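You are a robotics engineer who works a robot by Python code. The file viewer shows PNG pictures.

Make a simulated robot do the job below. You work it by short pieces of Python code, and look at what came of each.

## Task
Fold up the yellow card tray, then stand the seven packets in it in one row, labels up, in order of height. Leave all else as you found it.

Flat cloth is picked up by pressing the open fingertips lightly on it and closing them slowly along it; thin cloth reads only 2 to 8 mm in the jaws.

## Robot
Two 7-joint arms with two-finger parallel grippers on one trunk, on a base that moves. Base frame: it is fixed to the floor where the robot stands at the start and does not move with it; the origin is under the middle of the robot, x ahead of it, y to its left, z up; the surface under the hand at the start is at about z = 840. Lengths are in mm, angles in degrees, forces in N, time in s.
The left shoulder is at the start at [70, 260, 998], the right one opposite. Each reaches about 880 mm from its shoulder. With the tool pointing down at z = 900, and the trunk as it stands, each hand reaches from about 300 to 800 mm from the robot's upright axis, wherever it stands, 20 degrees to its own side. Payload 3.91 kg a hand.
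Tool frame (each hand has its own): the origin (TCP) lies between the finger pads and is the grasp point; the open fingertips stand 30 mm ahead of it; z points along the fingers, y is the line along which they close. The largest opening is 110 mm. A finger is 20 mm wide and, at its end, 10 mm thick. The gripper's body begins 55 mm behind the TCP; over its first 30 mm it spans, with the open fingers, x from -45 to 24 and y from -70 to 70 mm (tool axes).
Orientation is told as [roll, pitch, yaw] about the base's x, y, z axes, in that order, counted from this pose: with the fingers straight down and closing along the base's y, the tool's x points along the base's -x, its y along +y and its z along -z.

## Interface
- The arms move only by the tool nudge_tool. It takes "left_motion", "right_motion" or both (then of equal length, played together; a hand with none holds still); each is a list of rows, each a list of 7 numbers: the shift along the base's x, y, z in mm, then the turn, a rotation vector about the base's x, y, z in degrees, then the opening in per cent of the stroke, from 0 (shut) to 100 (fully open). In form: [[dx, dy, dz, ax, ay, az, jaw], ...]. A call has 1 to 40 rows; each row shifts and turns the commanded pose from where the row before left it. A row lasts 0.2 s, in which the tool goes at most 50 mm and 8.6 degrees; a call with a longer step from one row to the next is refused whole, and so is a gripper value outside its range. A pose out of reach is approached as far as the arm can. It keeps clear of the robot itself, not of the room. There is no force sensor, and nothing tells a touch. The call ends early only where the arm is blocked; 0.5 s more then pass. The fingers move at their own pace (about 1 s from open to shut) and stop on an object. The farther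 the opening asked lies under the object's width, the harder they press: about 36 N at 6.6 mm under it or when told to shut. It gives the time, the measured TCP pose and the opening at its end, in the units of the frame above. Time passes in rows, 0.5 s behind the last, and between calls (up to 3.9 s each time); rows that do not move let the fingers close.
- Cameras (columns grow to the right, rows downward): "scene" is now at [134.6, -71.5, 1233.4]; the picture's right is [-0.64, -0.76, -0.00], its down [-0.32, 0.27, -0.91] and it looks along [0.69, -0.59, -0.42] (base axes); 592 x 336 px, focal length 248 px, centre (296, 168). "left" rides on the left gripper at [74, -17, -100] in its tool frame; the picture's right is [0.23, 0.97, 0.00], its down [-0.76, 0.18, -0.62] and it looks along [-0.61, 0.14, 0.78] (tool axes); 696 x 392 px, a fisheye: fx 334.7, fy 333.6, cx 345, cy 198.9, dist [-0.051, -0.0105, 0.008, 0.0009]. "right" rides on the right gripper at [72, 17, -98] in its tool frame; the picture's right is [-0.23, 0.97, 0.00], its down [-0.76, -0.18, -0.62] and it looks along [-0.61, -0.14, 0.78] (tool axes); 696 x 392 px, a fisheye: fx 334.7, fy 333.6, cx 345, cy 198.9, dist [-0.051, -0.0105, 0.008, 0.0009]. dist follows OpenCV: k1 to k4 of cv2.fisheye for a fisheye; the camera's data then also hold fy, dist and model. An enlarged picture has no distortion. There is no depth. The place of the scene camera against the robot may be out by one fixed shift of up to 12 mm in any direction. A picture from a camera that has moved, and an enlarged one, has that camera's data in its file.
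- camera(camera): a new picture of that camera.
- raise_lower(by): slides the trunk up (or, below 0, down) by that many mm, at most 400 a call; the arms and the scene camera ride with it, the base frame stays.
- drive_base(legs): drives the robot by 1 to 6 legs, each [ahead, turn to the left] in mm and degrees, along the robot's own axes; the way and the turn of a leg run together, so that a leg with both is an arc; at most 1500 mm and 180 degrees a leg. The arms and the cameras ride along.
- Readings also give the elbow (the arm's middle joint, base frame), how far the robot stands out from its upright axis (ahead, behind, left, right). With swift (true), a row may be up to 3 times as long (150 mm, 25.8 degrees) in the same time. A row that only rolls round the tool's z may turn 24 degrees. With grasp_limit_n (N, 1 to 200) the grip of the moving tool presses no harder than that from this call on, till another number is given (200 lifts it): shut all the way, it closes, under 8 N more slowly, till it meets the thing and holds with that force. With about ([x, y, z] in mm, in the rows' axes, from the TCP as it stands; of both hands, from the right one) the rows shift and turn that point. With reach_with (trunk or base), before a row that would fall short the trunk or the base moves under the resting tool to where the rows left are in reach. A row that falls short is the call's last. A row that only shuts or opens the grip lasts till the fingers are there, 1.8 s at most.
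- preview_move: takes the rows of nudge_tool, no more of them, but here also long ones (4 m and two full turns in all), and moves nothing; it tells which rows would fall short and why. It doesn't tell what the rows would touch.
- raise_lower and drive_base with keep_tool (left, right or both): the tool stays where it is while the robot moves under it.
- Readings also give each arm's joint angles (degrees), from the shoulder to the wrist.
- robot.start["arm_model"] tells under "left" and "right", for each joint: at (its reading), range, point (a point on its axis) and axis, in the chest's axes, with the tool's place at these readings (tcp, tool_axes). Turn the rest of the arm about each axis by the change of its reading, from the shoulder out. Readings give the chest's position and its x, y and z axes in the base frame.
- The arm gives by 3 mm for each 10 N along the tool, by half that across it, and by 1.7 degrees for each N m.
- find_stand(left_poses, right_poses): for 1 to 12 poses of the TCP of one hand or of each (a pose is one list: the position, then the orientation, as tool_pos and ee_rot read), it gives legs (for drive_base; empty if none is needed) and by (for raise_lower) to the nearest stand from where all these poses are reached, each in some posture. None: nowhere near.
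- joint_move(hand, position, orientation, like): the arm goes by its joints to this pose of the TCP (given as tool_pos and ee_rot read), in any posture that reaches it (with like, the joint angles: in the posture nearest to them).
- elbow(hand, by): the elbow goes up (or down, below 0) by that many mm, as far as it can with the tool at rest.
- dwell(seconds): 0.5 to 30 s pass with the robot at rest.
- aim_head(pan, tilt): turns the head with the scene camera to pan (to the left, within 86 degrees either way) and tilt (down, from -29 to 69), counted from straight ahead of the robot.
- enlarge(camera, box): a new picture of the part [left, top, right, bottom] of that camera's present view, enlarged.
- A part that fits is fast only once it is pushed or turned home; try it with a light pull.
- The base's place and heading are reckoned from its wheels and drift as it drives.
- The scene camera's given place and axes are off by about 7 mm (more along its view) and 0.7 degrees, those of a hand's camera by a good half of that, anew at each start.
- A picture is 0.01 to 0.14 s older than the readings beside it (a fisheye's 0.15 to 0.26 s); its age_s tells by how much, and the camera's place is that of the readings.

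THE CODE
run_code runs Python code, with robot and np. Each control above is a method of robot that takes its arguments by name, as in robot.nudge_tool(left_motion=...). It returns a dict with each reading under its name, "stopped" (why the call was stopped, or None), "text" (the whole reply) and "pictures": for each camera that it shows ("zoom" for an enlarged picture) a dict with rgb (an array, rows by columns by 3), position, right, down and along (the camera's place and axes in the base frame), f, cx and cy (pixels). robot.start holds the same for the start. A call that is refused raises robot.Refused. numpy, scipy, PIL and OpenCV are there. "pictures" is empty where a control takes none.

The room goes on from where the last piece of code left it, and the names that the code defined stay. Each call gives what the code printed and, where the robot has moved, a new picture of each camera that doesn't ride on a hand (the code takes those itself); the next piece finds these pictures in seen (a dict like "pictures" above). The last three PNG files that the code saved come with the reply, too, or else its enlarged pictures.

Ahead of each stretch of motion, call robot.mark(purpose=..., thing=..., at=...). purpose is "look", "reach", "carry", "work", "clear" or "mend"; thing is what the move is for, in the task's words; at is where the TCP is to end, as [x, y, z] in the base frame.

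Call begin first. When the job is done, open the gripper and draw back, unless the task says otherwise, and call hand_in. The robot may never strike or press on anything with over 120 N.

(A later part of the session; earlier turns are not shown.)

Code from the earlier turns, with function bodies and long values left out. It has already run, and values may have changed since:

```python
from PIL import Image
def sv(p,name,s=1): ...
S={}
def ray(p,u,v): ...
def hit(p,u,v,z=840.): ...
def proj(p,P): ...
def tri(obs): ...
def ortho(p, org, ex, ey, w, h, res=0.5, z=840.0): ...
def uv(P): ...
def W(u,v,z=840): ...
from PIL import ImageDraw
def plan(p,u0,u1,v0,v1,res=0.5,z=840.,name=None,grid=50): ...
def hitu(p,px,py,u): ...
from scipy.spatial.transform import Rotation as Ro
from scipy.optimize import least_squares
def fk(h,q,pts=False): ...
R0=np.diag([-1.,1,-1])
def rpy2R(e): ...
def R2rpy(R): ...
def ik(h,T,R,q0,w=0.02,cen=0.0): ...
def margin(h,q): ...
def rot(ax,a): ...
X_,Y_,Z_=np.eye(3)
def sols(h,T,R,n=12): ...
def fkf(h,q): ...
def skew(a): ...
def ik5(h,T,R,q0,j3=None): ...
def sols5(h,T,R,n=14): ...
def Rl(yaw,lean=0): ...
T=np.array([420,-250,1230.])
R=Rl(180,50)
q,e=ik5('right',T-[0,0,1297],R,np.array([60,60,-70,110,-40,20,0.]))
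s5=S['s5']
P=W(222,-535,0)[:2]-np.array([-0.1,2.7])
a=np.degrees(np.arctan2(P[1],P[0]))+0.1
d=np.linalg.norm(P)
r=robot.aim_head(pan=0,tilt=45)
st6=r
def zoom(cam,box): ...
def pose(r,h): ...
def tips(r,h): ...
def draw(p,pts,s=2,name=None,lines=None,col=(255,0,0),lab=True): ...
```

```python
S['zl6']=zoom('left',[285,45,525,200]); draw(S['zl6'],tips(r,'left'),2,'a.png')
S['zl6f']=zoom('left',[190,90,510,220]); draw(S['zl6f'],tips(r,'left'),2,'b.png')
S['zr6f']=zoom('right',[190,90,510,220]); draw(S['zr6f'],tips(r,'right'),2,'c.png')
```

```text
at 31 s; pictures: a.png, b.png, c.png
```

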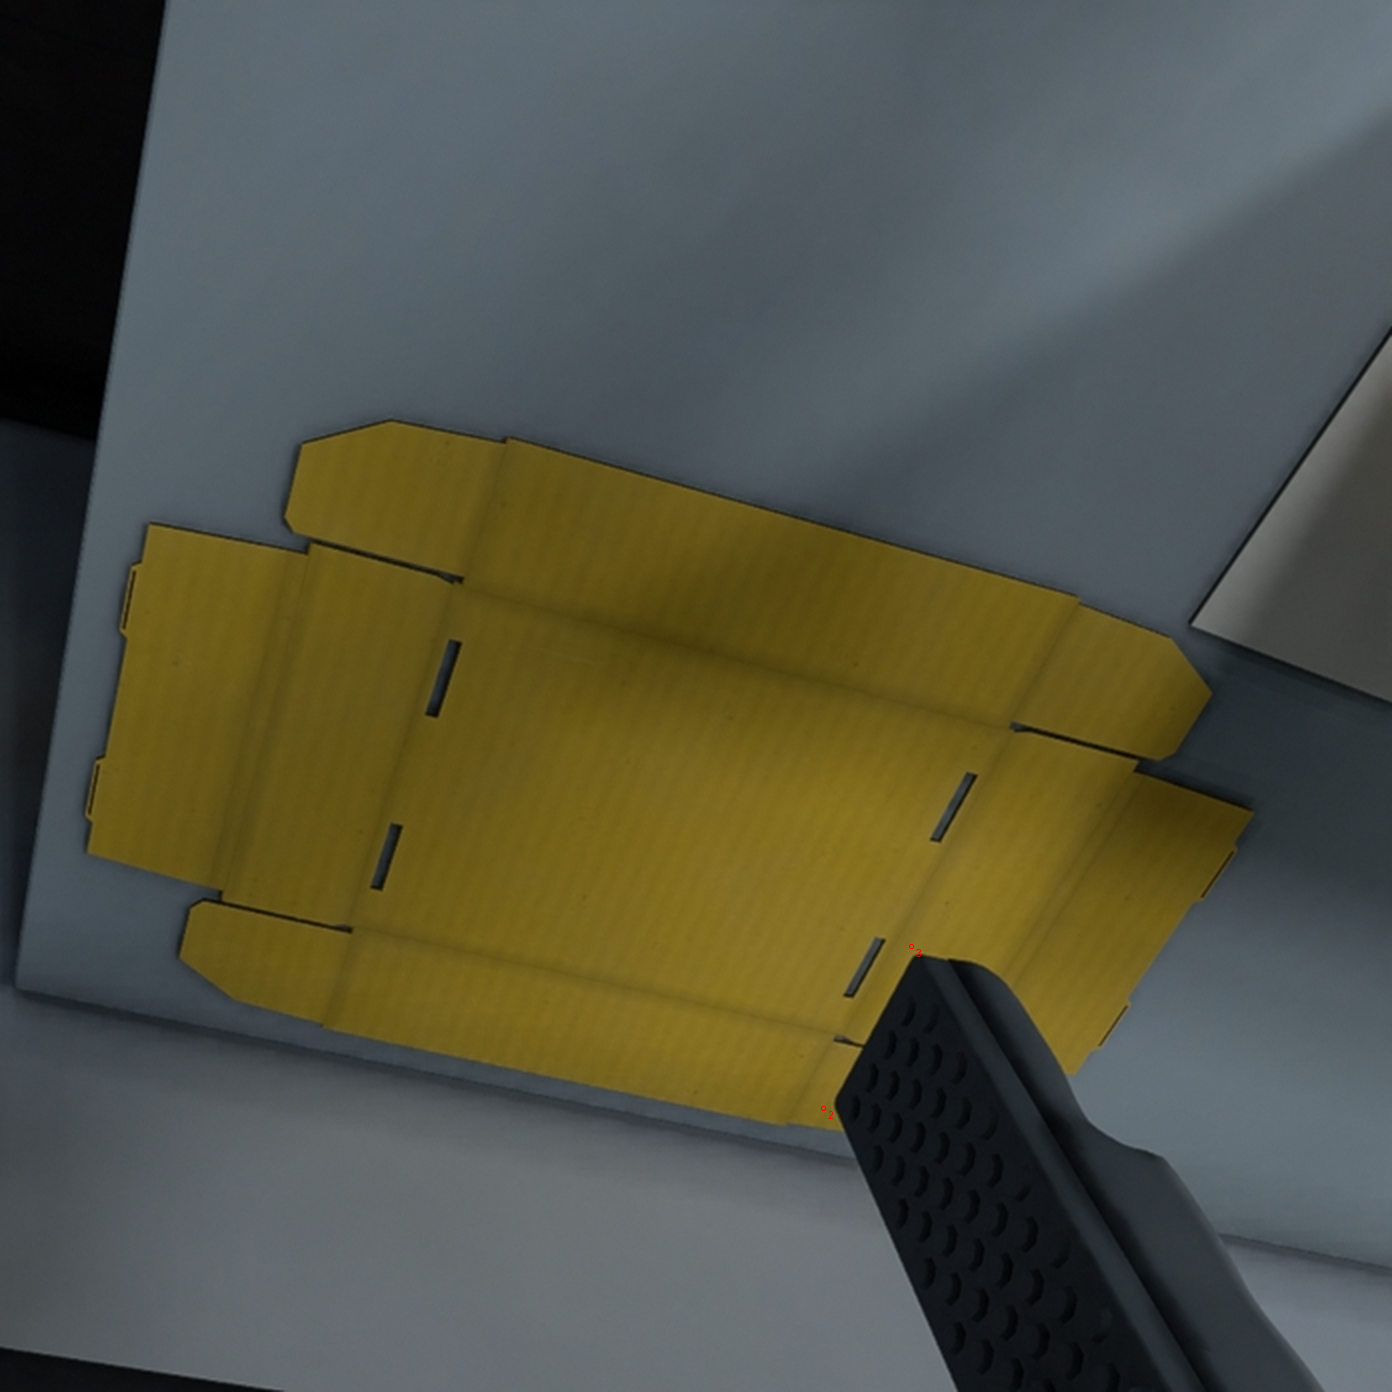

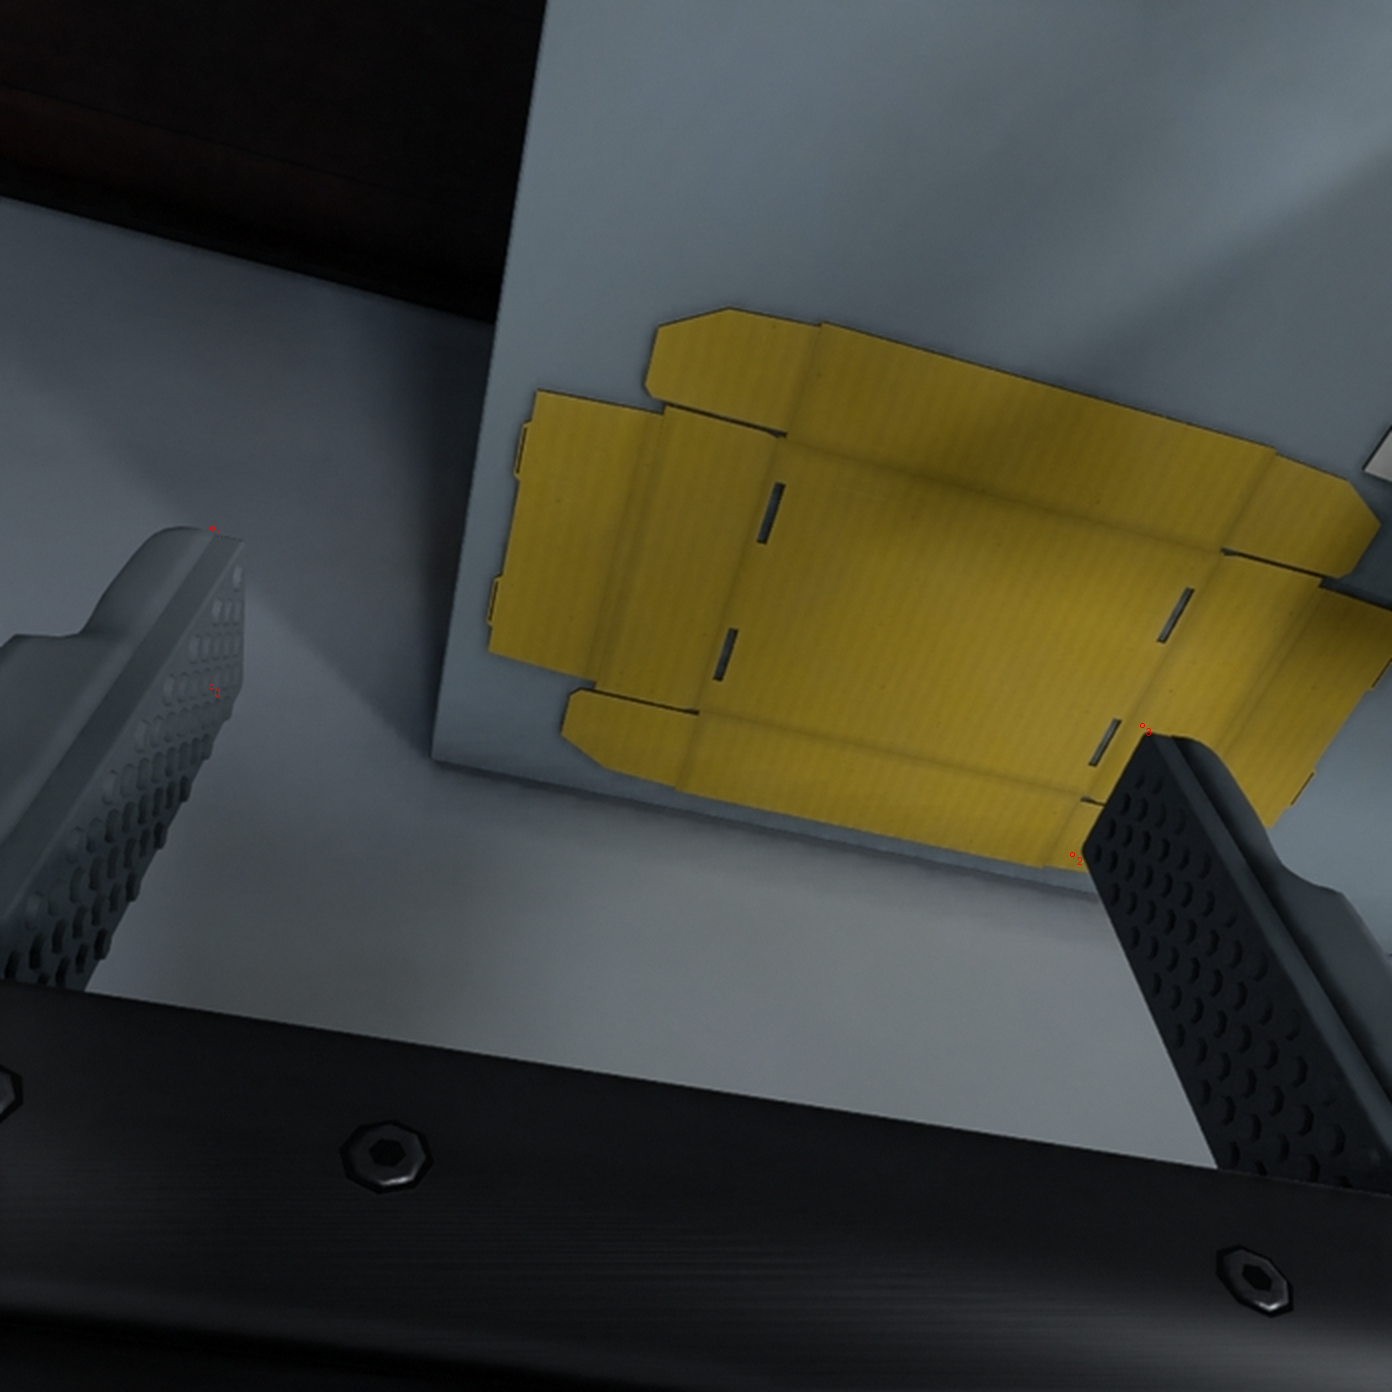

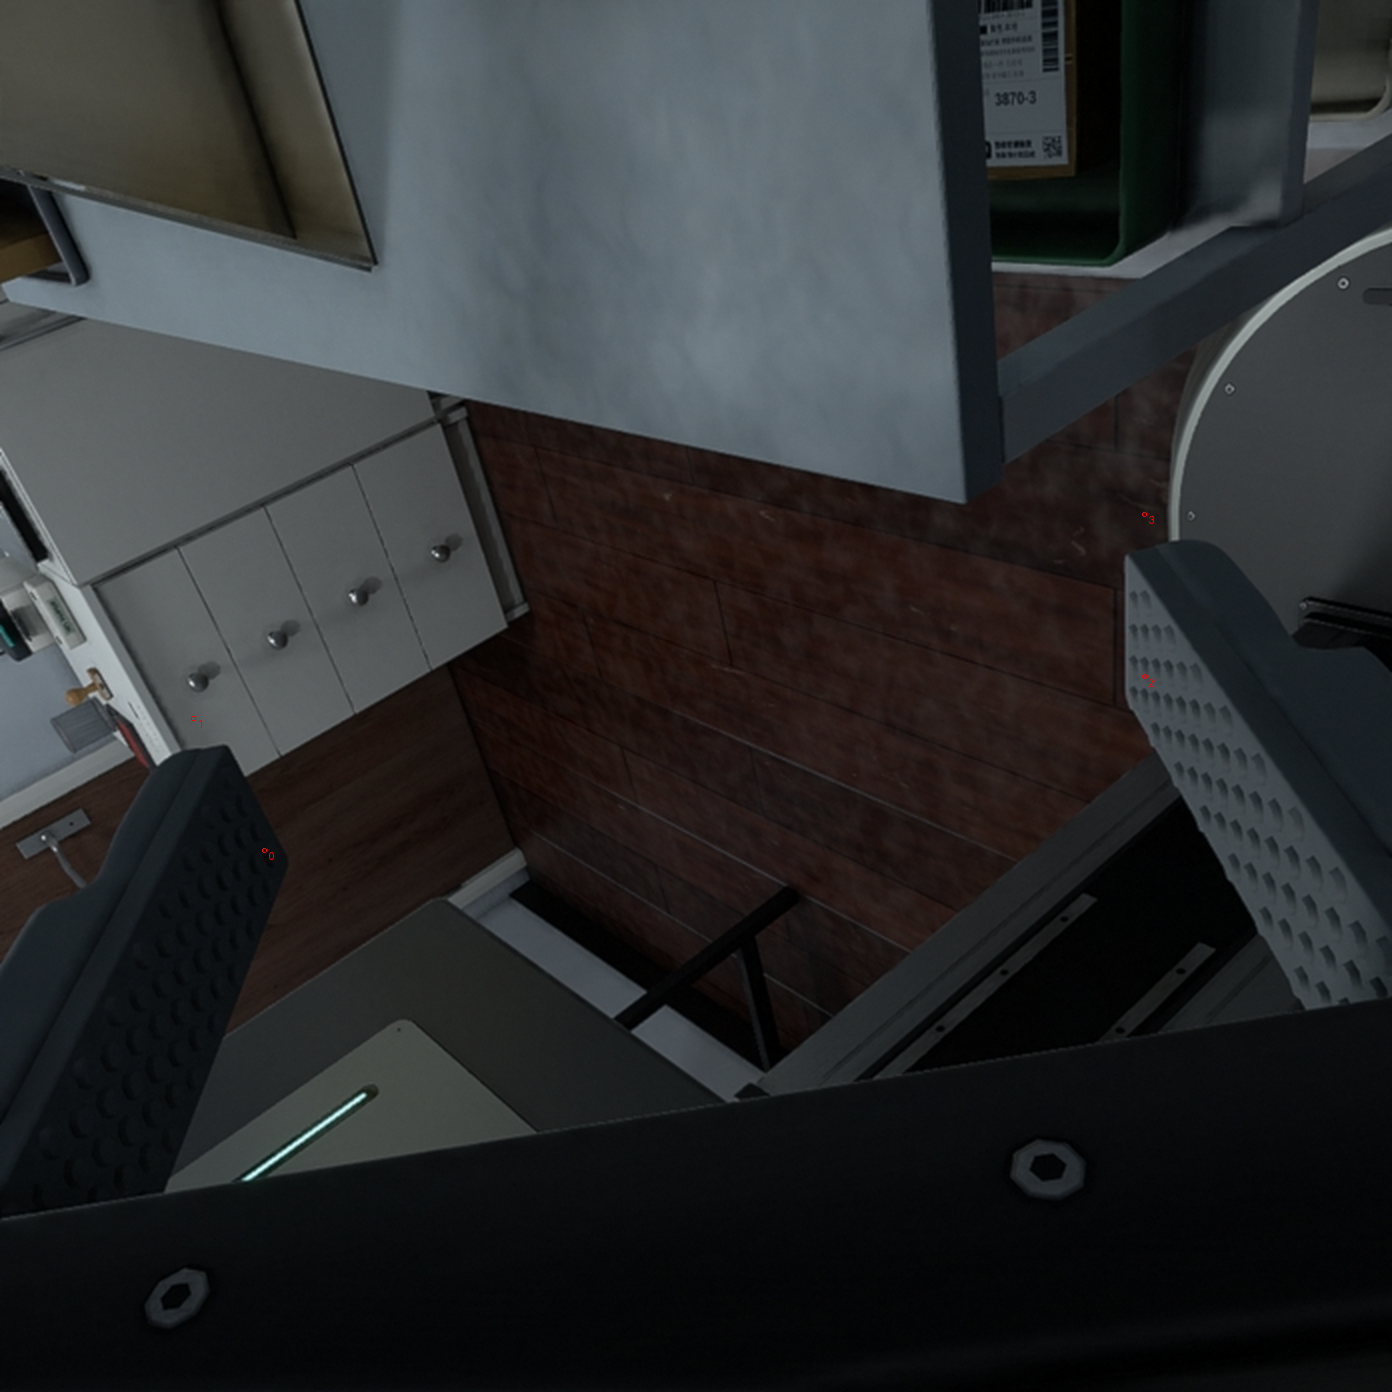

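```python
def axes(p): return np.stack([p['right'],p['down'],p['along']],1)
def tag(p,cam,base): p['cam']=cam; p['M']=axes(base); return p
for k in('z6l','z6r','z6b','s6'): tag(S[k],'scene',S['s6'])
for k in('zl6','zl6f','l6'): tag(S[k],'left',S['l6'])
for k in('zr6f','r6'): tag(S[k],'right',S['r6'])
CAL={c:np.zeros(6) for c in('scene','left','right')}
def corr(p,cal=None):
    c=(cal or CAL)[p['cam']]; M=p['M']; Q=M@Ro.from_rotvec(np.radians(c[3:])).as_matrix()@M.T
    q=dict(p); q['position']=np.array(p['position'])+M@c[:3]
    for k in('right','down','along'): q[k]=Q@np.array(p[k])
    return q
def grab(cam,box=None):
    b=robot.camera(camera=cam)['pictures'][cam]
    return tag(zoom(cam,box) if box is not None else b,cam,b)
tl,tr=tips(st6,'left'),tips(st6,'right')
KN=[]  # known points: (pic,u,v,P,sigma mm)
for i,(a,b) in enumerate([(974,358),(986,406),(260,362),(245,413)]): KN.append((S['z6l'],a/2,b/2,tl[i],1.0))
for i,(a,b) in [(0,(312,236)),(2,(567,608)),(3,(519,521))]: KN.append((S['z6r'],a/2,b/2,tr[i],1.0))
for i,(a,b) in enumerate([(241,690),(244,541),(1082,852),(1146,733)]): KN.append((S['zl6f'],a/2,b/2,tl[i],0.5))
for i,(a,b) in enumerate([(288,860),(227,745),(1127,703),(1125,557)]): KN.append((S['zr6f'],a/2,b/2,tr[i],0.5))
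def O(k,a,b,s=2): return (S[k],a/s,b/s)
FP={ # free points at height zt+dz
'nl':(2,[O('z6b',275,533),O('zl6',1078,598)]),'nr':(2,[O('z6b',799,535),O('zl6',508,438)]),
'fr':(2,[O('z6b',844,152),O('zl6',323,1026)]),'fl':(2,[O('z6b',420,150),O('zl6',787,1124)]),
'rn':(2,[O('z6b',1068,432),O('zl6',150,523)]),'rf':(2,[O('z6b',1066,229),O('zl6',87,852)]),
'ln':(2,[O('z6b',60,427),O('zl6',1253,812)]),'sheetb':(2,[O('z6b',167,535),O('zl6',1192,625)]),
'tfr':(0,[O('z6b',1101,139),O('zl6',15,987)]),'tnr':(0,[O('s6',633,598),O('zr6f',966,501)]),'sheetf':(1,[O('s6',282,531),O('zr6f',376,266)])}
def rres(p,u,v,P):
    o,d=ray(p,u,v); w=P-o; return w-d*(w@d)
def bundle(ztprior=(840,5),verbose=True):
    names=list(FP); x0=np.concatenate([CAL['scene'],CAL['left'],CAL['right'],[840]]+[hit(corr(FP[n][1][0][0]),*FP[n][1][0][1:])[:2] for n in names])
    def f(x):
        cal={'scene':x[:6],'left':x[6:12],'right':x[12:18]}; cache={}
        def C(p):
            if id(p) not in cache: cache[id(p)]=corr(p,cal)
            return cache[id(p)]
        res=[x[:3]/12,x[3:6]/0.7,x[6:9]/3.5,x[9:12]/0.4,x[12:15]/3.5,x[15:18]/0.4,[(x[18]-ztprior[0])/ztprior[1]]]
        for p,u,v,P,s in KN: res.append(rres(C(p),u,v,P)/s)
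        for i,n in enumerate(names):
            P=np.array([x[19+2*i],x[20+2*i],x[18]+FP[n][0]])
            for p,u,v in FP[n][1]: res.append(rres(C(p),u,v,P)/0.8)
        return np.concatenate(res)
    s=least_squares(f,x0); x=s.x
    CAL['scene'],CAL['left'],CAL['right']=x[:6],x[6:12],x[12:18]
    cov=np.linalg.inv(s.jac.T@s.jac)
    out={n:np.array([x[19+2*i],x[20+2*i],x[18]+FP[n][0]]) for i,n in enumerate(names)}
    if verbose:
        print({k:np.round(v,2).tolist() for k,v in CAL.items()},'zt',x[18],np.sqrt(cov[18,18]),'rms',np.sqrt(np.mean(s.fun**2)),'max',np.abs(s.fun).max())
        for n in names: print(n,uv(out[n]))
    return out
PTS=bundle()
plan(corr(S['zl6']),770,1050,-620,-140,0.35,z=PTS['nl'][2],name='a.png')
```

```text
{'scene': [15.07, -3.74, -0.56, -0.17, 0.2, 0.62], 'left': [-3.41, -0.65, -4.16, -0.24, 0.38, 0.2], 'right': [-1.37, -0.82, -8.0, 0.36, 0.16, 0.08]} zt 840.5903476007558 1.9288904996091292 rms 0.49768587520052926 max 2.2848542460856485
nl [ 788.2 -294.   842.6]
nr [ 779.7 -493.6  842.6]
fr [1006.5 -503.   842.6]
fl [1015.3 -302.8  842.6]
rn [ 828.  -598.7  842.6]
rf [ 949.  -604.3  842.6]
ln [ 846.  -192.8  842.6]
sheetb [ 788.7 -252.5  842.6]
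tfr [1014.3 -624.6  840.6]
tnr [ 521.5 -607.2  840.6]
sheetf [ 601.1 -226.8  841.6]
at 31 s; pictures: a.png
```

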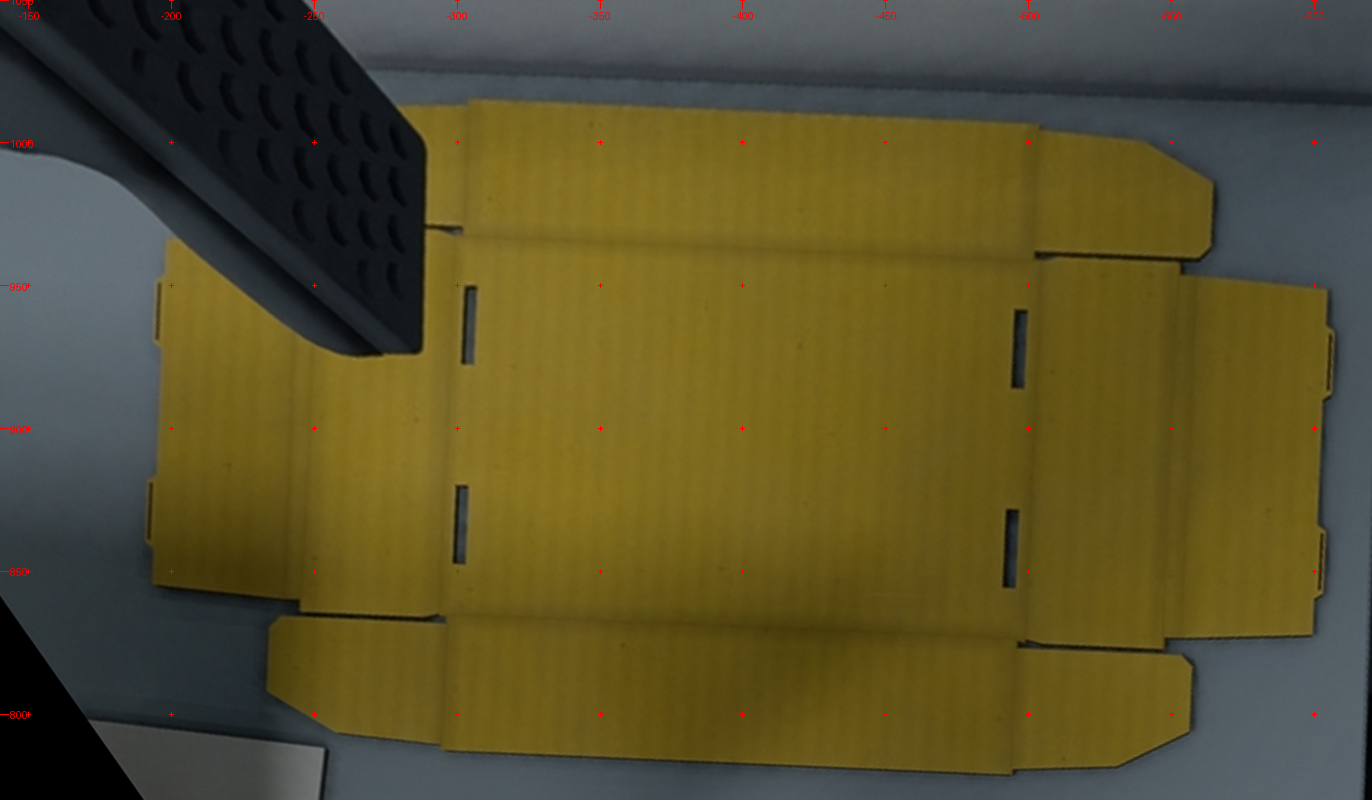

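```python
d=PTS['tfr']-PTS['tnr']; TH=np.arctan2(d[1],d[0]); print(np.degrees(TH))
U=np.array([np.cos(TH),np.sin(TH),0]); V=np.array([-np.sin(TH),np.cos(TH),0]); ORG=PTS['tnr']*[1,1,0]
RT=np.stack([U,V,Z_],1)
def uv(P): return (np.array(P)-ORG)@RT
def W(u,v,z=840): return ORG+u*U+v*V+np.array([0,0,z])
def RR(yaw,lean=0,pitch=0): return RT@rot(X_,lean)@rot(Y_,pitch)@rot(Z_,yaw)@R0
for n in PTS: print(n,uv(PTS[n]))
LAST=st6
CMD={h:list(pose(st6,h))+[100.] for h in('left','right')}
def state(r=None):
    r=r or LAST
    for h in('left','right'):
        T,R=pose(r,h); tip=T+R[:,2]*30; Tc,Rc,j=CMD[h]
        e=Ro.from_matrix(RT.T@R@R0.T).as_euler('zyx',degrees=True)
        print(f"{h}: tip {uv(tip)} yaw/pitch/lean {e} err {(T-Tc)@RT} rerr {np.degrees(Ro.from_matrix(R@Rc.T).as_rotvec())@RT} open {r[h+'_opening']} q {np.round(r[h+'_joint angles']).astype(int).tolist()} elbow {uv(r[h+'_elbow']).round()}")
    print('t',r['time_s'],'chest',uv(r['chest position']),'stopped',r['stopped'])
def mkrows(h,poses):
    T,R,j=CMD[h]; rows=[]
    for T2,R2,j2 in poses:
        rows.append([float(x) for x in (*(T2-T),*np.degrees(Ro.from_matrix(R2@R.T).as_rotvec()),j2)]); T,R=T2,R2
    return rows
def tp(a,b,z,yaw,lean=0,jaw=0,pitch=0):
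    R=RR(yaw,lean,pitch); return (W(a,b,z)-30*R[:,2],R,jaw)
from scipy.interpolate import PchipInterpolator
def curve(keys,ns):
    # keys: (a,b,z,yaw,lean,jaw[,pitch]) of the fingertip; ns: rows per segment
    K=np.array([list(k)+[0]*(7-len(k)) for k in keys],float); t=np.concatenate([[0],np.cumsum(ns)])
    f=PchipInterpolator(t,K,axis=0) if len(K)>2 else (lambda x:K[0]+(K[1]-K[0])*x/t[-1])
    return [f(i) for i in range(1,int(t[-1])+1)]
KEY={}
def go(left=None,right=None,dry=False,**kw):
    global LAST
    P={h:[tp(*k) for k in ks] for h,ks in(('left',left),('right',right)) if ks is not None}
    n=max(len(p) for p in P.values())
    for h in P: P[h]+= [P[h][-1]]*(n-len(P[h]))
    rows={h:mkrows(h,P[h]) for h in P}
    for h in rows:
        A=np.array(rows[h]); ms,mr=np.linalg.norm(A[:,:3],axis=1).max(),np.linalg.norm(A[:,3:6],axis=1).max()
        if dry or ms>50 or mr>8.6: print(h,'rows',n,'max step',round(ms,1),'max turn',round(mr,1))
        for x in rows[h]: x[6]=float(np.clip(x[6],0,100))
    if dry:
        print(robot.preview_move(**{h+'_motion':rows[h][:40] for h in rows})['text']); return
    for i in range(0,n,40):
        r=robot.nudge_tool(**{h+'_motion':rows[h][i:i+40] for h in rows},**kw); LAST=r
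        for h in P: CMD[h]=list(P[h][min(i+39,n-1)])
        if r['stopped']: print('STOPPED',r['text']); break
    for h,ks in(('left',left),('right',right)):
        if ks is not None: KEY[h]=np.array(list(ks[-1])+[0]*(7-len(ks[-1])),float)
    return r
def keyof(r,h):
    T,R=pose(r,h); e=Ro.from_matrix(RT.T@R@R0.T).as_euler('zyx',degrees=True)
    return np.array([*uv(T+30*R[:,2]),e[0],e[2],r[h+'_opening']/1.1,e[1]])
def mark(p,thing,k): robot.mark(purpose=p,thing=thing,at=[float(x) for x in tp(*k)[0]])
KEY={h:keyof(st6,h) for h in('left','right')}; KEY['right'][3]%=360; print(KEY)
c=curve([KEY['left'],(225,130,1080,80,0,80),(330,210,930,179.5,0,70)],[11,14])
go(left=c,dry=True)
mark('reach','yellow card tray',(355,222,842,179.5))
r=go(left=c); state(); print(r['text'][:300])
S['l7']=grab('left'); sv(S['l7'],'l.png',1.5)
```

```text
-18.42158955820254
nl [255.5 322.5 842.6]
nr [254.  122.7 842.6]
fr [481.  121.2 842.6]
fl [482.7 321.7 842.6]
rn [306.   19.3 842.6]
rf [427.1  18.  842.6]
ln [309.7 425.7 842.6]
sheetb [254.5 364.  842.6]
tfr [493.   -0.  840.6]
tnr [  0.    0.  840.6]
sheetf [ 66.1 383.  841.6]
{'left': array([ 214.4,   52.2, 1231.3,    0.9,   -0.1,   99.9,   -0. ]), 'right': array([ 109.3, -169.2, 1090.6,  180.6,   50.2,   99.9,    0.7])}
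left rows 25 max step 16.8 max turn 7.2
every row is in reach
left: tip [328.7 209.7 929.6] yaw/pitch/lean [179.3  -0.1   0.1] err [-1.4 -0.3 -0.4] rerr [ 0.1 -0.1 -0.2] open 77.0 q [108, 6, -126, 63, -67, 31, -33] elbow [ 118.  328. 1277.]
right: tip [ 109.1 -169.3 1090.7] yaw/pitch/lean [-179.4    0.7   50.2] err [-0.2 -0.1  0.1] rerr [0. 0. 0.] open 109.9 q [106, 70, -86, 124, -52, 38, -13] elbow [ -83. -550. 1222.]
t 36.5 chest [-313.    51.5 1176.6] stopped None
time_s: 36.5
left_tool_pos: [706.9, -634.7, 959.6]
left_ee_rot: [-0.1, 0.1, 160.9]
left_opening: 77.0
left_joint angles: [108.2, 5.7, -125.6, 63.3, -67.2, 30.8, -33.3]
left_elbow: [544.0, -456.2, 1276.7]
right_tool_pos: [372.0, -946.9, 1109.9]
right_ee_rot: [-50.2, 0.0, 162.5]
right_opening: 109.9
r
at 37 s; pictures: scene, l.png
```

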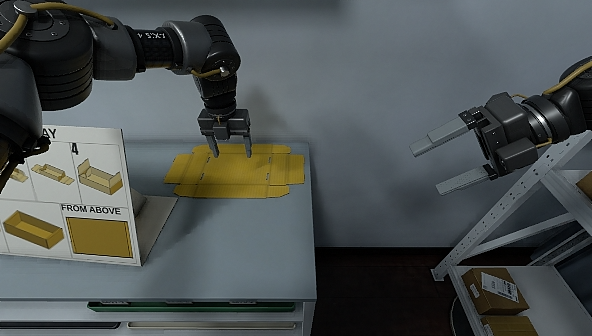

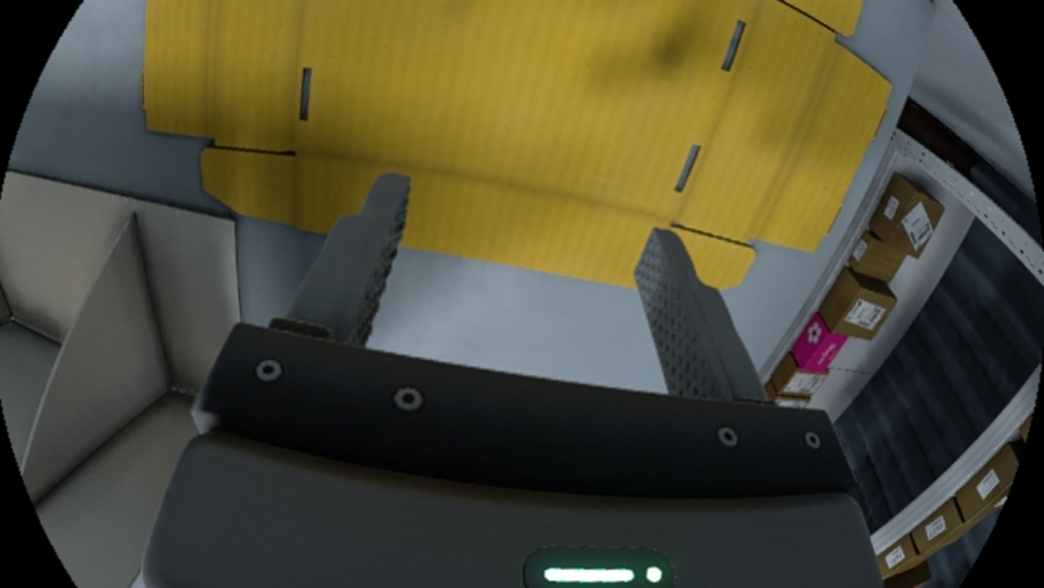

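```python
ZT=840.6
LH,WH,HW=101.5,66.3,47.3
def blank(ca,cb,ang,wall=(0,0),ear=(0,0,0,0),e0=(0,0,0),e1=(0,0,0),z=None,dz=1.0):
    """local X along length (ang=0: X = -b, to the right), Y = +a at ang 0. wall=(Y-,Y+); ear=(X+Y-,X+Y+,X-Y-,X-Y+); e0 at X+, e1 at X-"""
    P={}
    P['floor']=[(-LH,-WH,0),(LH,-WH,0),(LH,WH,0),(-LH,WH,0)]
    for sx in(1,-1):
        for sy in(-1,1): P[f'slot{sx}{sy}']=[(sx*93.7,sy*21,0),(sx*98.2,sy*21,0),(sx*98.2,sy*48.5,0),(sx*93.7,sy*48.5,0)]
    for i,sy in enumerate((-1,1)):
        t=np.radians(wall[i]); d=np.array([0,sy*np.cos(t),np.sin(t)]); n=np.array([0,-sy*np.sin(t),np.cos(t)]); o=np.array([0,sy*WH,0])
        P[f'wall{i}']=[o+X_*-100,o+X_*100,o+X_*100+d*HW,o-X_*100+d*HW]
        for j,sx in enumerate((1,-1)):
            e=np.radians(ear[2*j+i]); g=sx*X_*np.cos(e)+n*np.sin(e); oo=o+sx*X_*99.5
            P[f'ear{2*j+i}']=[oo+g*a+d*b for a,b in[(0,2.5),(58,2.5),(61.5,6),(61.5,29),(37,43),(0,45)]]
    for j,(sx,e) in enumerate(((1,e0),(-1,e1))):
        o=np.array([sx*LH,0,0]); t=0
        for k,(L,w0,w1) in enumerate([(49,67.5,67.5),(6,63.5,63.3),(46.5,63.3,60.7)]):
            t+=np.radians(e[k]); d=np.array([sx*np.cos(t),0,np.sin(t)])
            P[f'end{j}{k}']=[o-Y_*w0,o+Y_*w0,o+d*L+Y_*w1,o+d*L-Y_*w1]; o=o+d*L
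        for sy in(-1,1): P[f'tab{j}{sy}']=[o+Y_*sy*22,o+Y_*sy*24+d*3,o+Y_*sy*46+d*3,o+Y_*sy*48]
    Rb=RT@rot(Z_,ang-90); c=W(ca,cb,(ZT if z is None else z)+dz)
    return {k:np.array(v,float)@Rb.T+c for k,v in P.items()}
def show(p,B=None,s=2,name='a.png',pts=[],skip=()):
    return draw(corr(p),pts,s,name,lines=[np.vstack([np.linspace(v[i],v[(i+1)%len(v)],6) for i in range(len(v))]) for k,v in (B or {}).items() if not k.startswith(tuple(skip) or ('#',))])
B=blank(368.3,222,-0.45,dz=2)
show(S['l7'],B,2,'a.png',tips(LAST,'left'))
S['z7']=grab('scene',[155,105,320,205]); show(S['z7'],B,2,'b.png',tips(LAST,'left'))
```

```text
at 37 s; pictures: a.png, b.png
```

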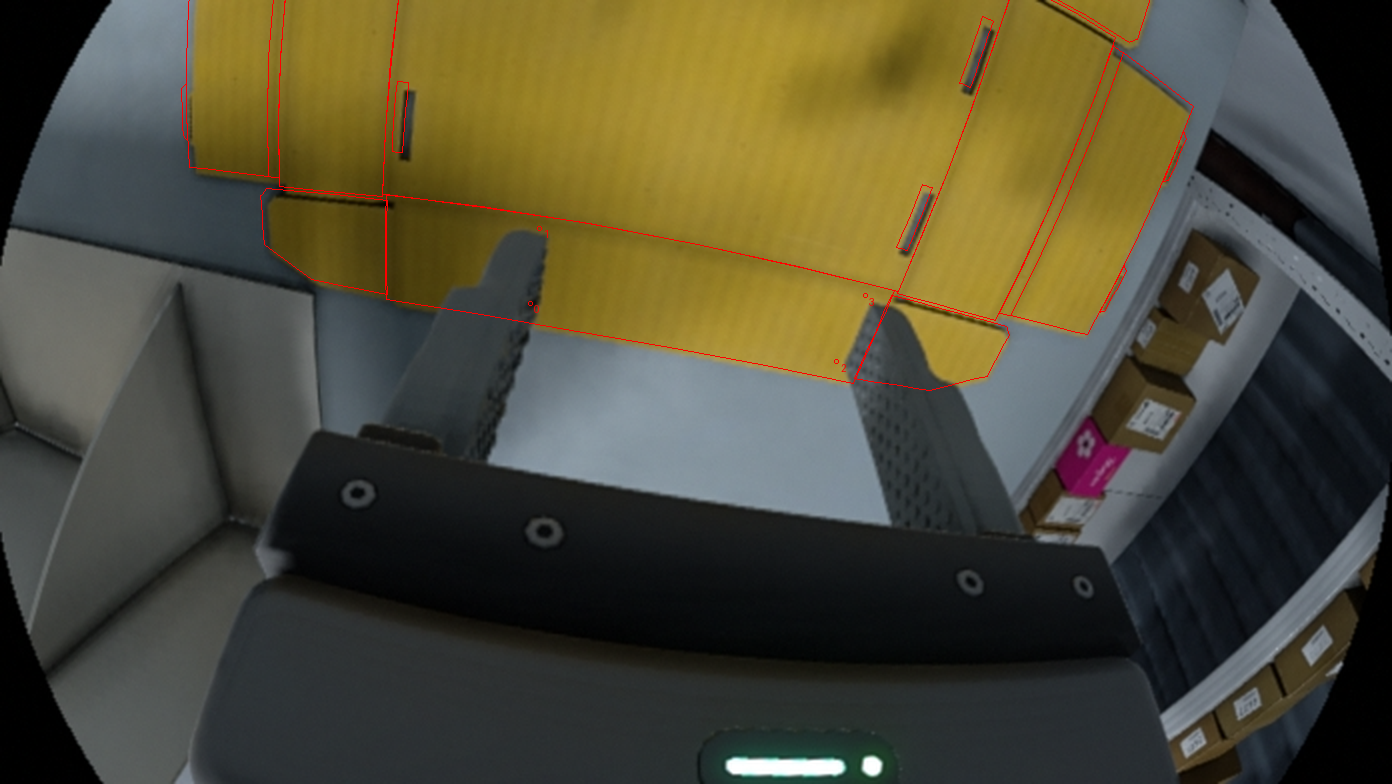

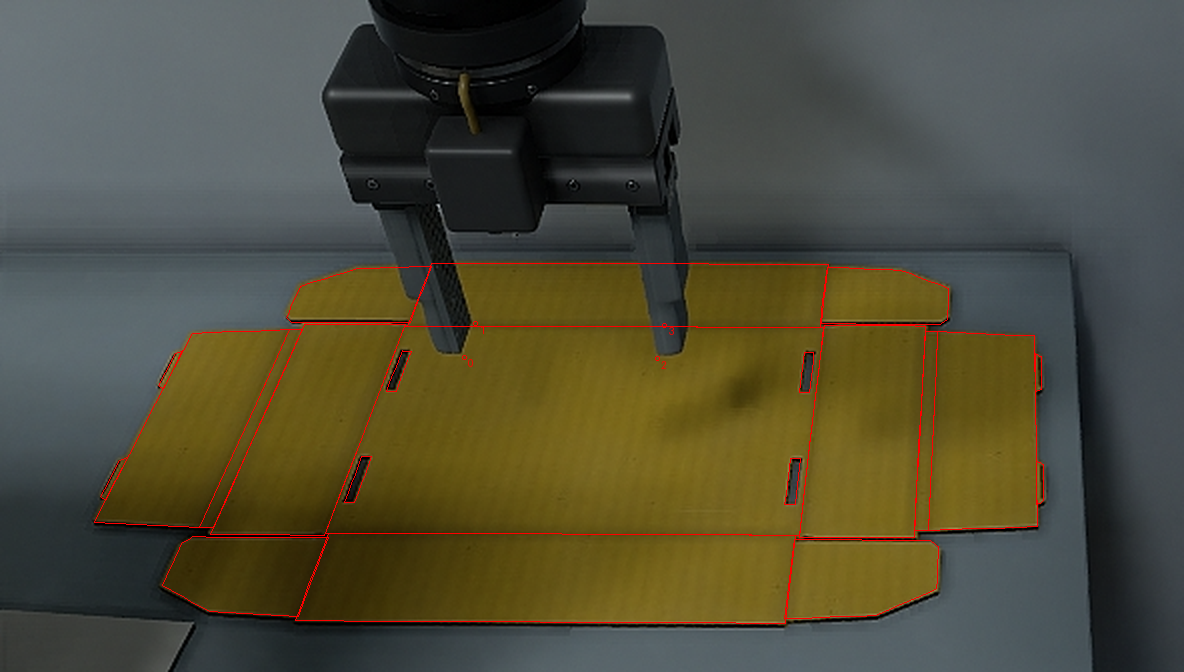

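```python
mark('reach','yellow card tray',(360,222,840,179.5))
c=curve([KEY['left'],(358,221,862,179.5,0,70),(360,222,840,179.5,0,70)],[4,5])
r=go(left=c); state()
S['z8']=grab('scene',[200,135,280,185]); show(S['z8'],None,2,'b.png',tips(LAST,'left'))
```

```text
left: tip [358.2 221.6 843.5] yaw/pitch/lean [179.2  -0.1  -0. ] err [-1.9 -0.4  3.5] rerr [-0.  -0.1 -0.3] open 77.0 q [97, 1, -130, 46, -64, 32, -41] elbow [ 133.  300. 1202.]
right: tip [ 109.2 -169.7 1091.2] yaw/pitch/lean [-179.4    0.7   50.2] err [-0.2 -0.5  0.6] rerr [0. 0. 0.] open 109.9 q [106, 70, -86, 124, -52, 38, -13] elbow [ -82. -551. 1223.]
t 38.5 chest [-315.    50.4 1174.8] stopped None
at 39 s; pictures: scene, b.png
```

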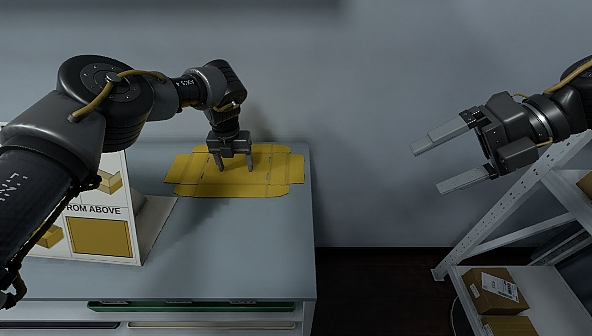

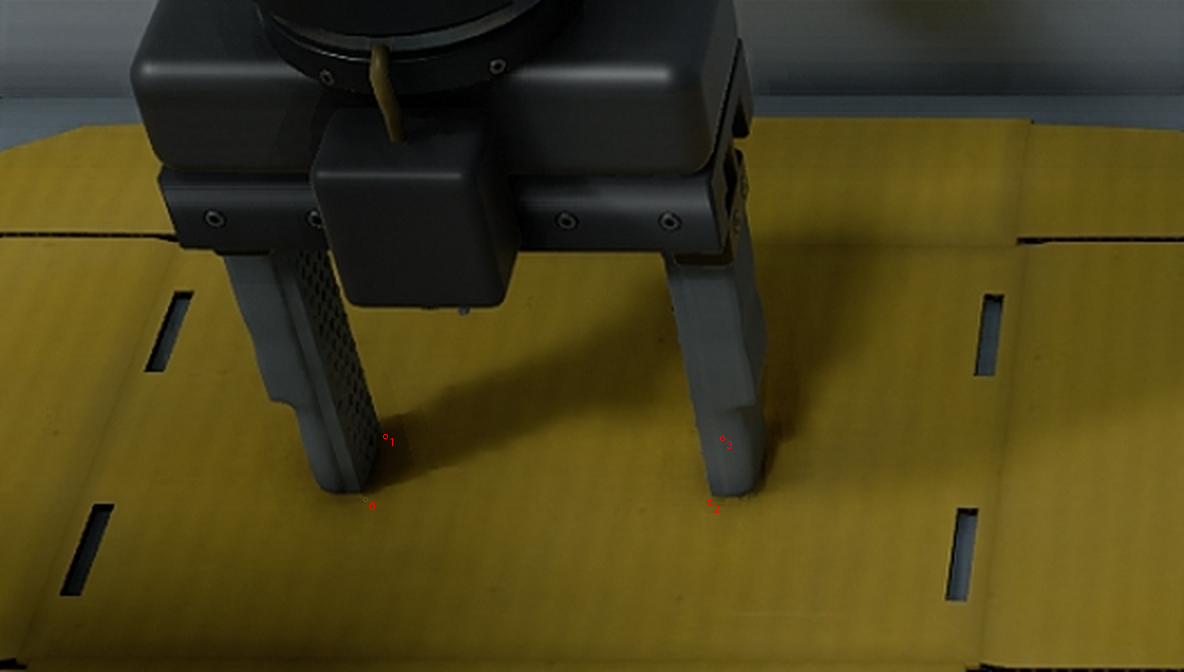

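```python
mark('carry','yellow card tray',(250,125,841.3,179.5))
c=curve([KEY['left'],(358,185,841.3,179.5,0,70),(335,140,841.3,179.5,0,70),(250,125,841.3,179.5,0,70)],[4,4,7])
r=go(left=c); state()
k=keyof(r,'left')
S['z9']=grab('scene',[150,130,370,260]); show(S['z9'],blank(k[0]+10,k[1],-0.45,dz=2),2,'b.png',tips(LAST,'left'))
```

```text
left: tip [248.8 125.8 843.1] yaw/pitch/lean [179.3  -0.2  -0. ] err [-1.3  0.8  1.8] rerr [-0.  -0.2 -0.2] open 76.7 q [97, 4, -112, 79, -70, 11, -16] elbow [ 131.  319. 1210.]
right: tip [ 109.6 -169.6 1091. ] yaw/pitch/lean [-179.4    0.7   50.2] err [ 0.2 -0.3  0.4] rerr [0. 0. 0.] open 109.9 q [106, 70, -86, 124, -52, 38, -13] elbow [ -83. -551. 1225.]
t 42.0 chest [-313.4   51.7 1174.4] stopped None
at 42 s; pictures: scene, b.png
```

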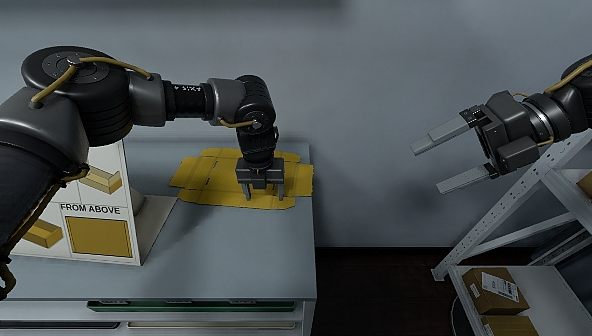

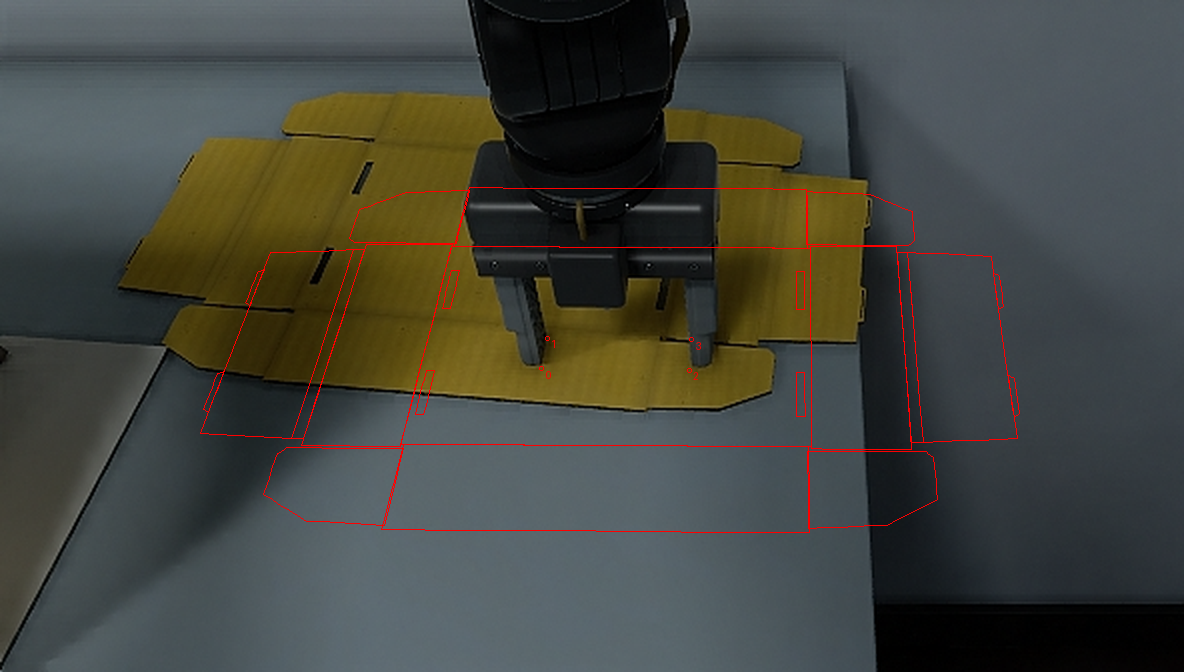

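```python
def fitblank(obs,x0,z=None,**kw):
    # obs: (pic,u,v,panel,index)
    def f(x):
        B=blank(*x,dz=2,z=z,**kw); return np.concatenate([rres(corr(p),u,v,B[k][i]) for p,u,v,k,i in obs])
    s=least_squares(f,x0); print('blank',s.x,'max res',np.abs(s.fun).max().round(1)); return s.x
z=S['z9']
bp=fitblank([(z,120/2,287/2,'end12',3),(z,856/2,341/2,'end02',3),(z,868/2,181/2,'end02',2),(z,646/2,409/2,'wall0',2),(z,203/2,139/2,'end12',2)],[330,200,-4])
print('sheet corner',uv(hit(corr(z),165/2,347/2,842.6)))
mark('mend','yellow card tray',(250,90,838,179.5))
c=curve([KEY['left'],(250,125,838,179.5,0,70)],[2])+curve([(250,125,838,179.5,0,70),(250,90,838,179.5,0,70)],[7])
r=go(left=c); state()
S['z10']=grab('scene',[150,130,370,260]); show(S['z10'],blank(bp[0],bp[1]-35,bp[2],dz=2),2,'b.png',tips(LAST,'left'))
```

```text
blank [336.8 197.5  -5.2] max res 2.4
sheet corner [254.2 365.5 842.6]
left: tip [248.5  93.  843.6] yaw/pitch/lean [179.3   0.   -0. ] err [-1.5  3.   5.6] rerr [ 0.   0.  -0.2] open 76.4 q [97, 0, -112, 74, -70, 12, -16] elbow [ 131.  289. 1208.]
right: tip [ 108.7 -169.7 1091.3] yaw/pitch/lean [-179.4    0.7   50.2] err [-0.6 -0.4  0.7] rerr [0. 0. 0.] open 109.9 q [106, 70, -86, 124, -52, 38, -13] elbow [ -83. -551. 1225.]
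t 44.1 chest [-314.1   50.1 1174.5] stopped None
at 44 s; pictures: scene, b.png
```

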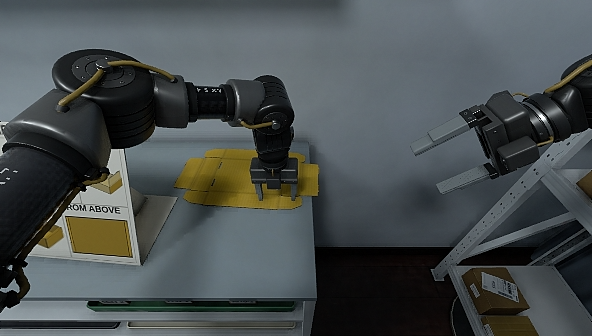

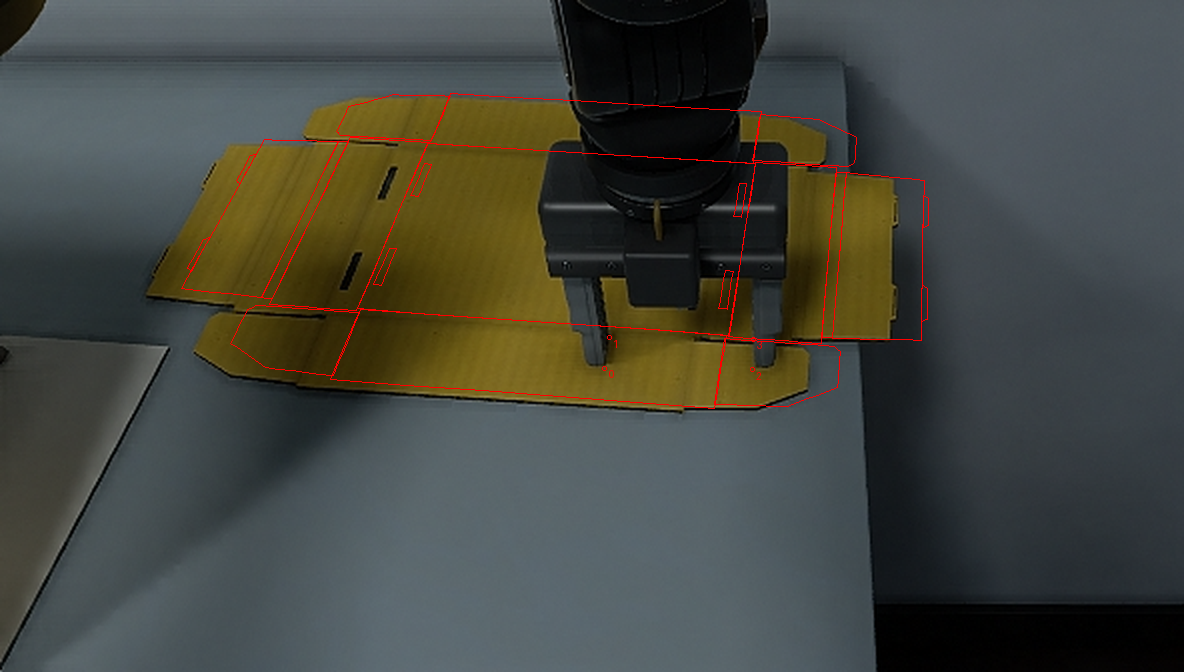

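```python
z=S['z10']
bp=fitblank([(z,148/2,294/2,'end12',3),(z,889/2,337/2,'end02',3),(z,893/2,180/2,'end02',2),(z,682/2,410/2,'wall0',2),(z,229/2,145/2,'end12',2)],[330,180,-4])
B=blank(*bp); print([uv(p) for p in B['end02']])
def chk(h,keys,q=None):
    q=np.array(LAST[h+'_joint angles']) if q is None else q
    C=np.array(LAST['chest position']); A=np.array(LAST['chest axes']).T
    for k in keys:
        T,R,_=tp(*k); q,e=ik5(h,A.T@(T-C),A.T@R,q); P=fkf(h,q)[2]
        print(' ',h[0],np.round(k).astype(int).tolist(),'q',q.round().astype(int).tolist(),'e',round(e,1),'m',margin(h,q).min().round(),'elbow',uv(A@P[3]+C).round(),'wrist',uv(A@P[5]+C).round())
chk('right',[(305,-5,842,176,90),(175,-155,842,180,90),(175,-200,842,180,90),(140,-35,838,90,15,100,-30),(200,-35,900,90,15,100,-30),(240,-35,838,90,15,100,30),(180,-35,900,90,15,100,30),(190,-150,830,180,45),(190,-60,860,180,0)])
chk('left',[(190,70,842,270,0)])
print(RT.T@RR(90,15,-30))
```

```text
blank [335.  180.9  -4.4] max res 1.0
[array([260. ,  29.7, 841.6]), array([386.2,  20. , 841.6]), array([380.1, -26.1, 841.6]), array([259. , -16.9, 841.6])]
  r [305, -5, 842, 176, 90] q [56, 25, -76, 52, -26, 60, -47] e 0.0 m 48.0 elbow [  60. -340.  983.] wrist [ 305. -225.  842.]
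  r [175, -155, 842, 180, 90] q [39, 52, -61, 81, -35, 59, -59] e 0.0 m 49.0 elbow [ -65. -486.  984.] wrist [ 175. -375.  842.]
  r [175, -200, 842, 180, 90] q [41, 54, -64, 76, -38, 66, -63] e 0.0 m 46.0 elbow [ -66. -498. 1001.] wrist [ 175. -420.  842.]
  r [140, -35, 838, 90, 15, 100, -30] q [98, 12, -122, 134, -64, -47, 121] e 0.0 m 10.0 elbow [ 134. -260. 1209.] wrist [  30.  -84. 1022.]
  r [200, -35, 900, 90, 15, 100, -30] q [104, 20, -113, 127, -61, -33, 107] e 0.0 m 17.0 elbow [ 118. -307. 1251.] wrist [  90.  -84. 1084.]
  r [240, -35, 838, 90, 15, 100, 30] q [95, -3, -138, 48, -61, 67, 50] e 0.0 m 9.0 elbow [ 137. -166. 1182.] wrist [ 350.  -84. 1022.]
  r [180, -35, 900, 90, 15, 100, 30] q [103, 11, -121, 77, -63, 52, 65] e 0.0 m 21.0 elbow [ 131. -248. 1243.] wrist [ 290.  -84. 1084.]
  r [190, -150, 830, 180, 45] q [70, 54, -86, 100, -48, 19, -43] e 0.0 m 36.0 elbow [  -4. -494. 1094.] wrist [ 190. -306.  986.]
  r [190, -60, 860, 180, 0] q [105, 14, -118, 103, -63, 9, -2] e 0.0 m 21.0 elbow [ 126. -266. 1255.] wrist [ 190.  -60. 1080.]
  l [190, 70, 842, 270, 0] q [101, -2, -116, 90, -63, 11, 90] e 0.0 m 21.0 elbow [ 126.  278. 1234.] wrist [ 190.   70. 1062.]
[[-0.  -0.9  0.5]
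 [-1.   0.1  0.2]
 [-0.3 -0.5 -0.8]]
at 44 s; pictures: none, as the robot has not moved
```

```python
mark('reach','yellow card tray',(318,-6,842,176,90))
c=curve([KEY['right'],(270,-130,900,177,82,50),(318,-55,842,176,90,32),(318,-6,842,176,90,32)],[9,5,5])
go(right=c,dry=True)
r=go(right=c); state()
S['z11']=grab('scene',[270,135,370,215]); show(S['z11'],None,2,'b.png',tips(LAST,'right'))
S['zr11']=grab('right',[250,60,450,260]); show(S['zr11'],B,1.5,'a.png',tips(LAST,'right'))
```

```text
right rows 19 max step 36.4 max turn 4.7
every row is in reach
left: tip [248.5  92.8 843.6] yaw/pitch/lean [179.3  -0.2  -0. ] err [-1.6  2.9  5.6] rerr [-0.  -0.2 -0.2] open 76.7 q [96, 0, -112, 74, -70, 12, -16] elbow [ 130.  287. 1208.]
right: tip [318.   -5.7 844.2] yaw/pitch/lean [176.3   0.3  89.6] err [0.2 0.3 2.4] rerr [-0.4 -0.3  0.3] open 35.4 q [59, 24, -86, 49, -8, 65, -33] elbow [  71. -329.  992.]
t 48.3 chest [-315.2   51.2 1178.3] stopped None
at 48 s; pictures: scene, b.png, a.png
```

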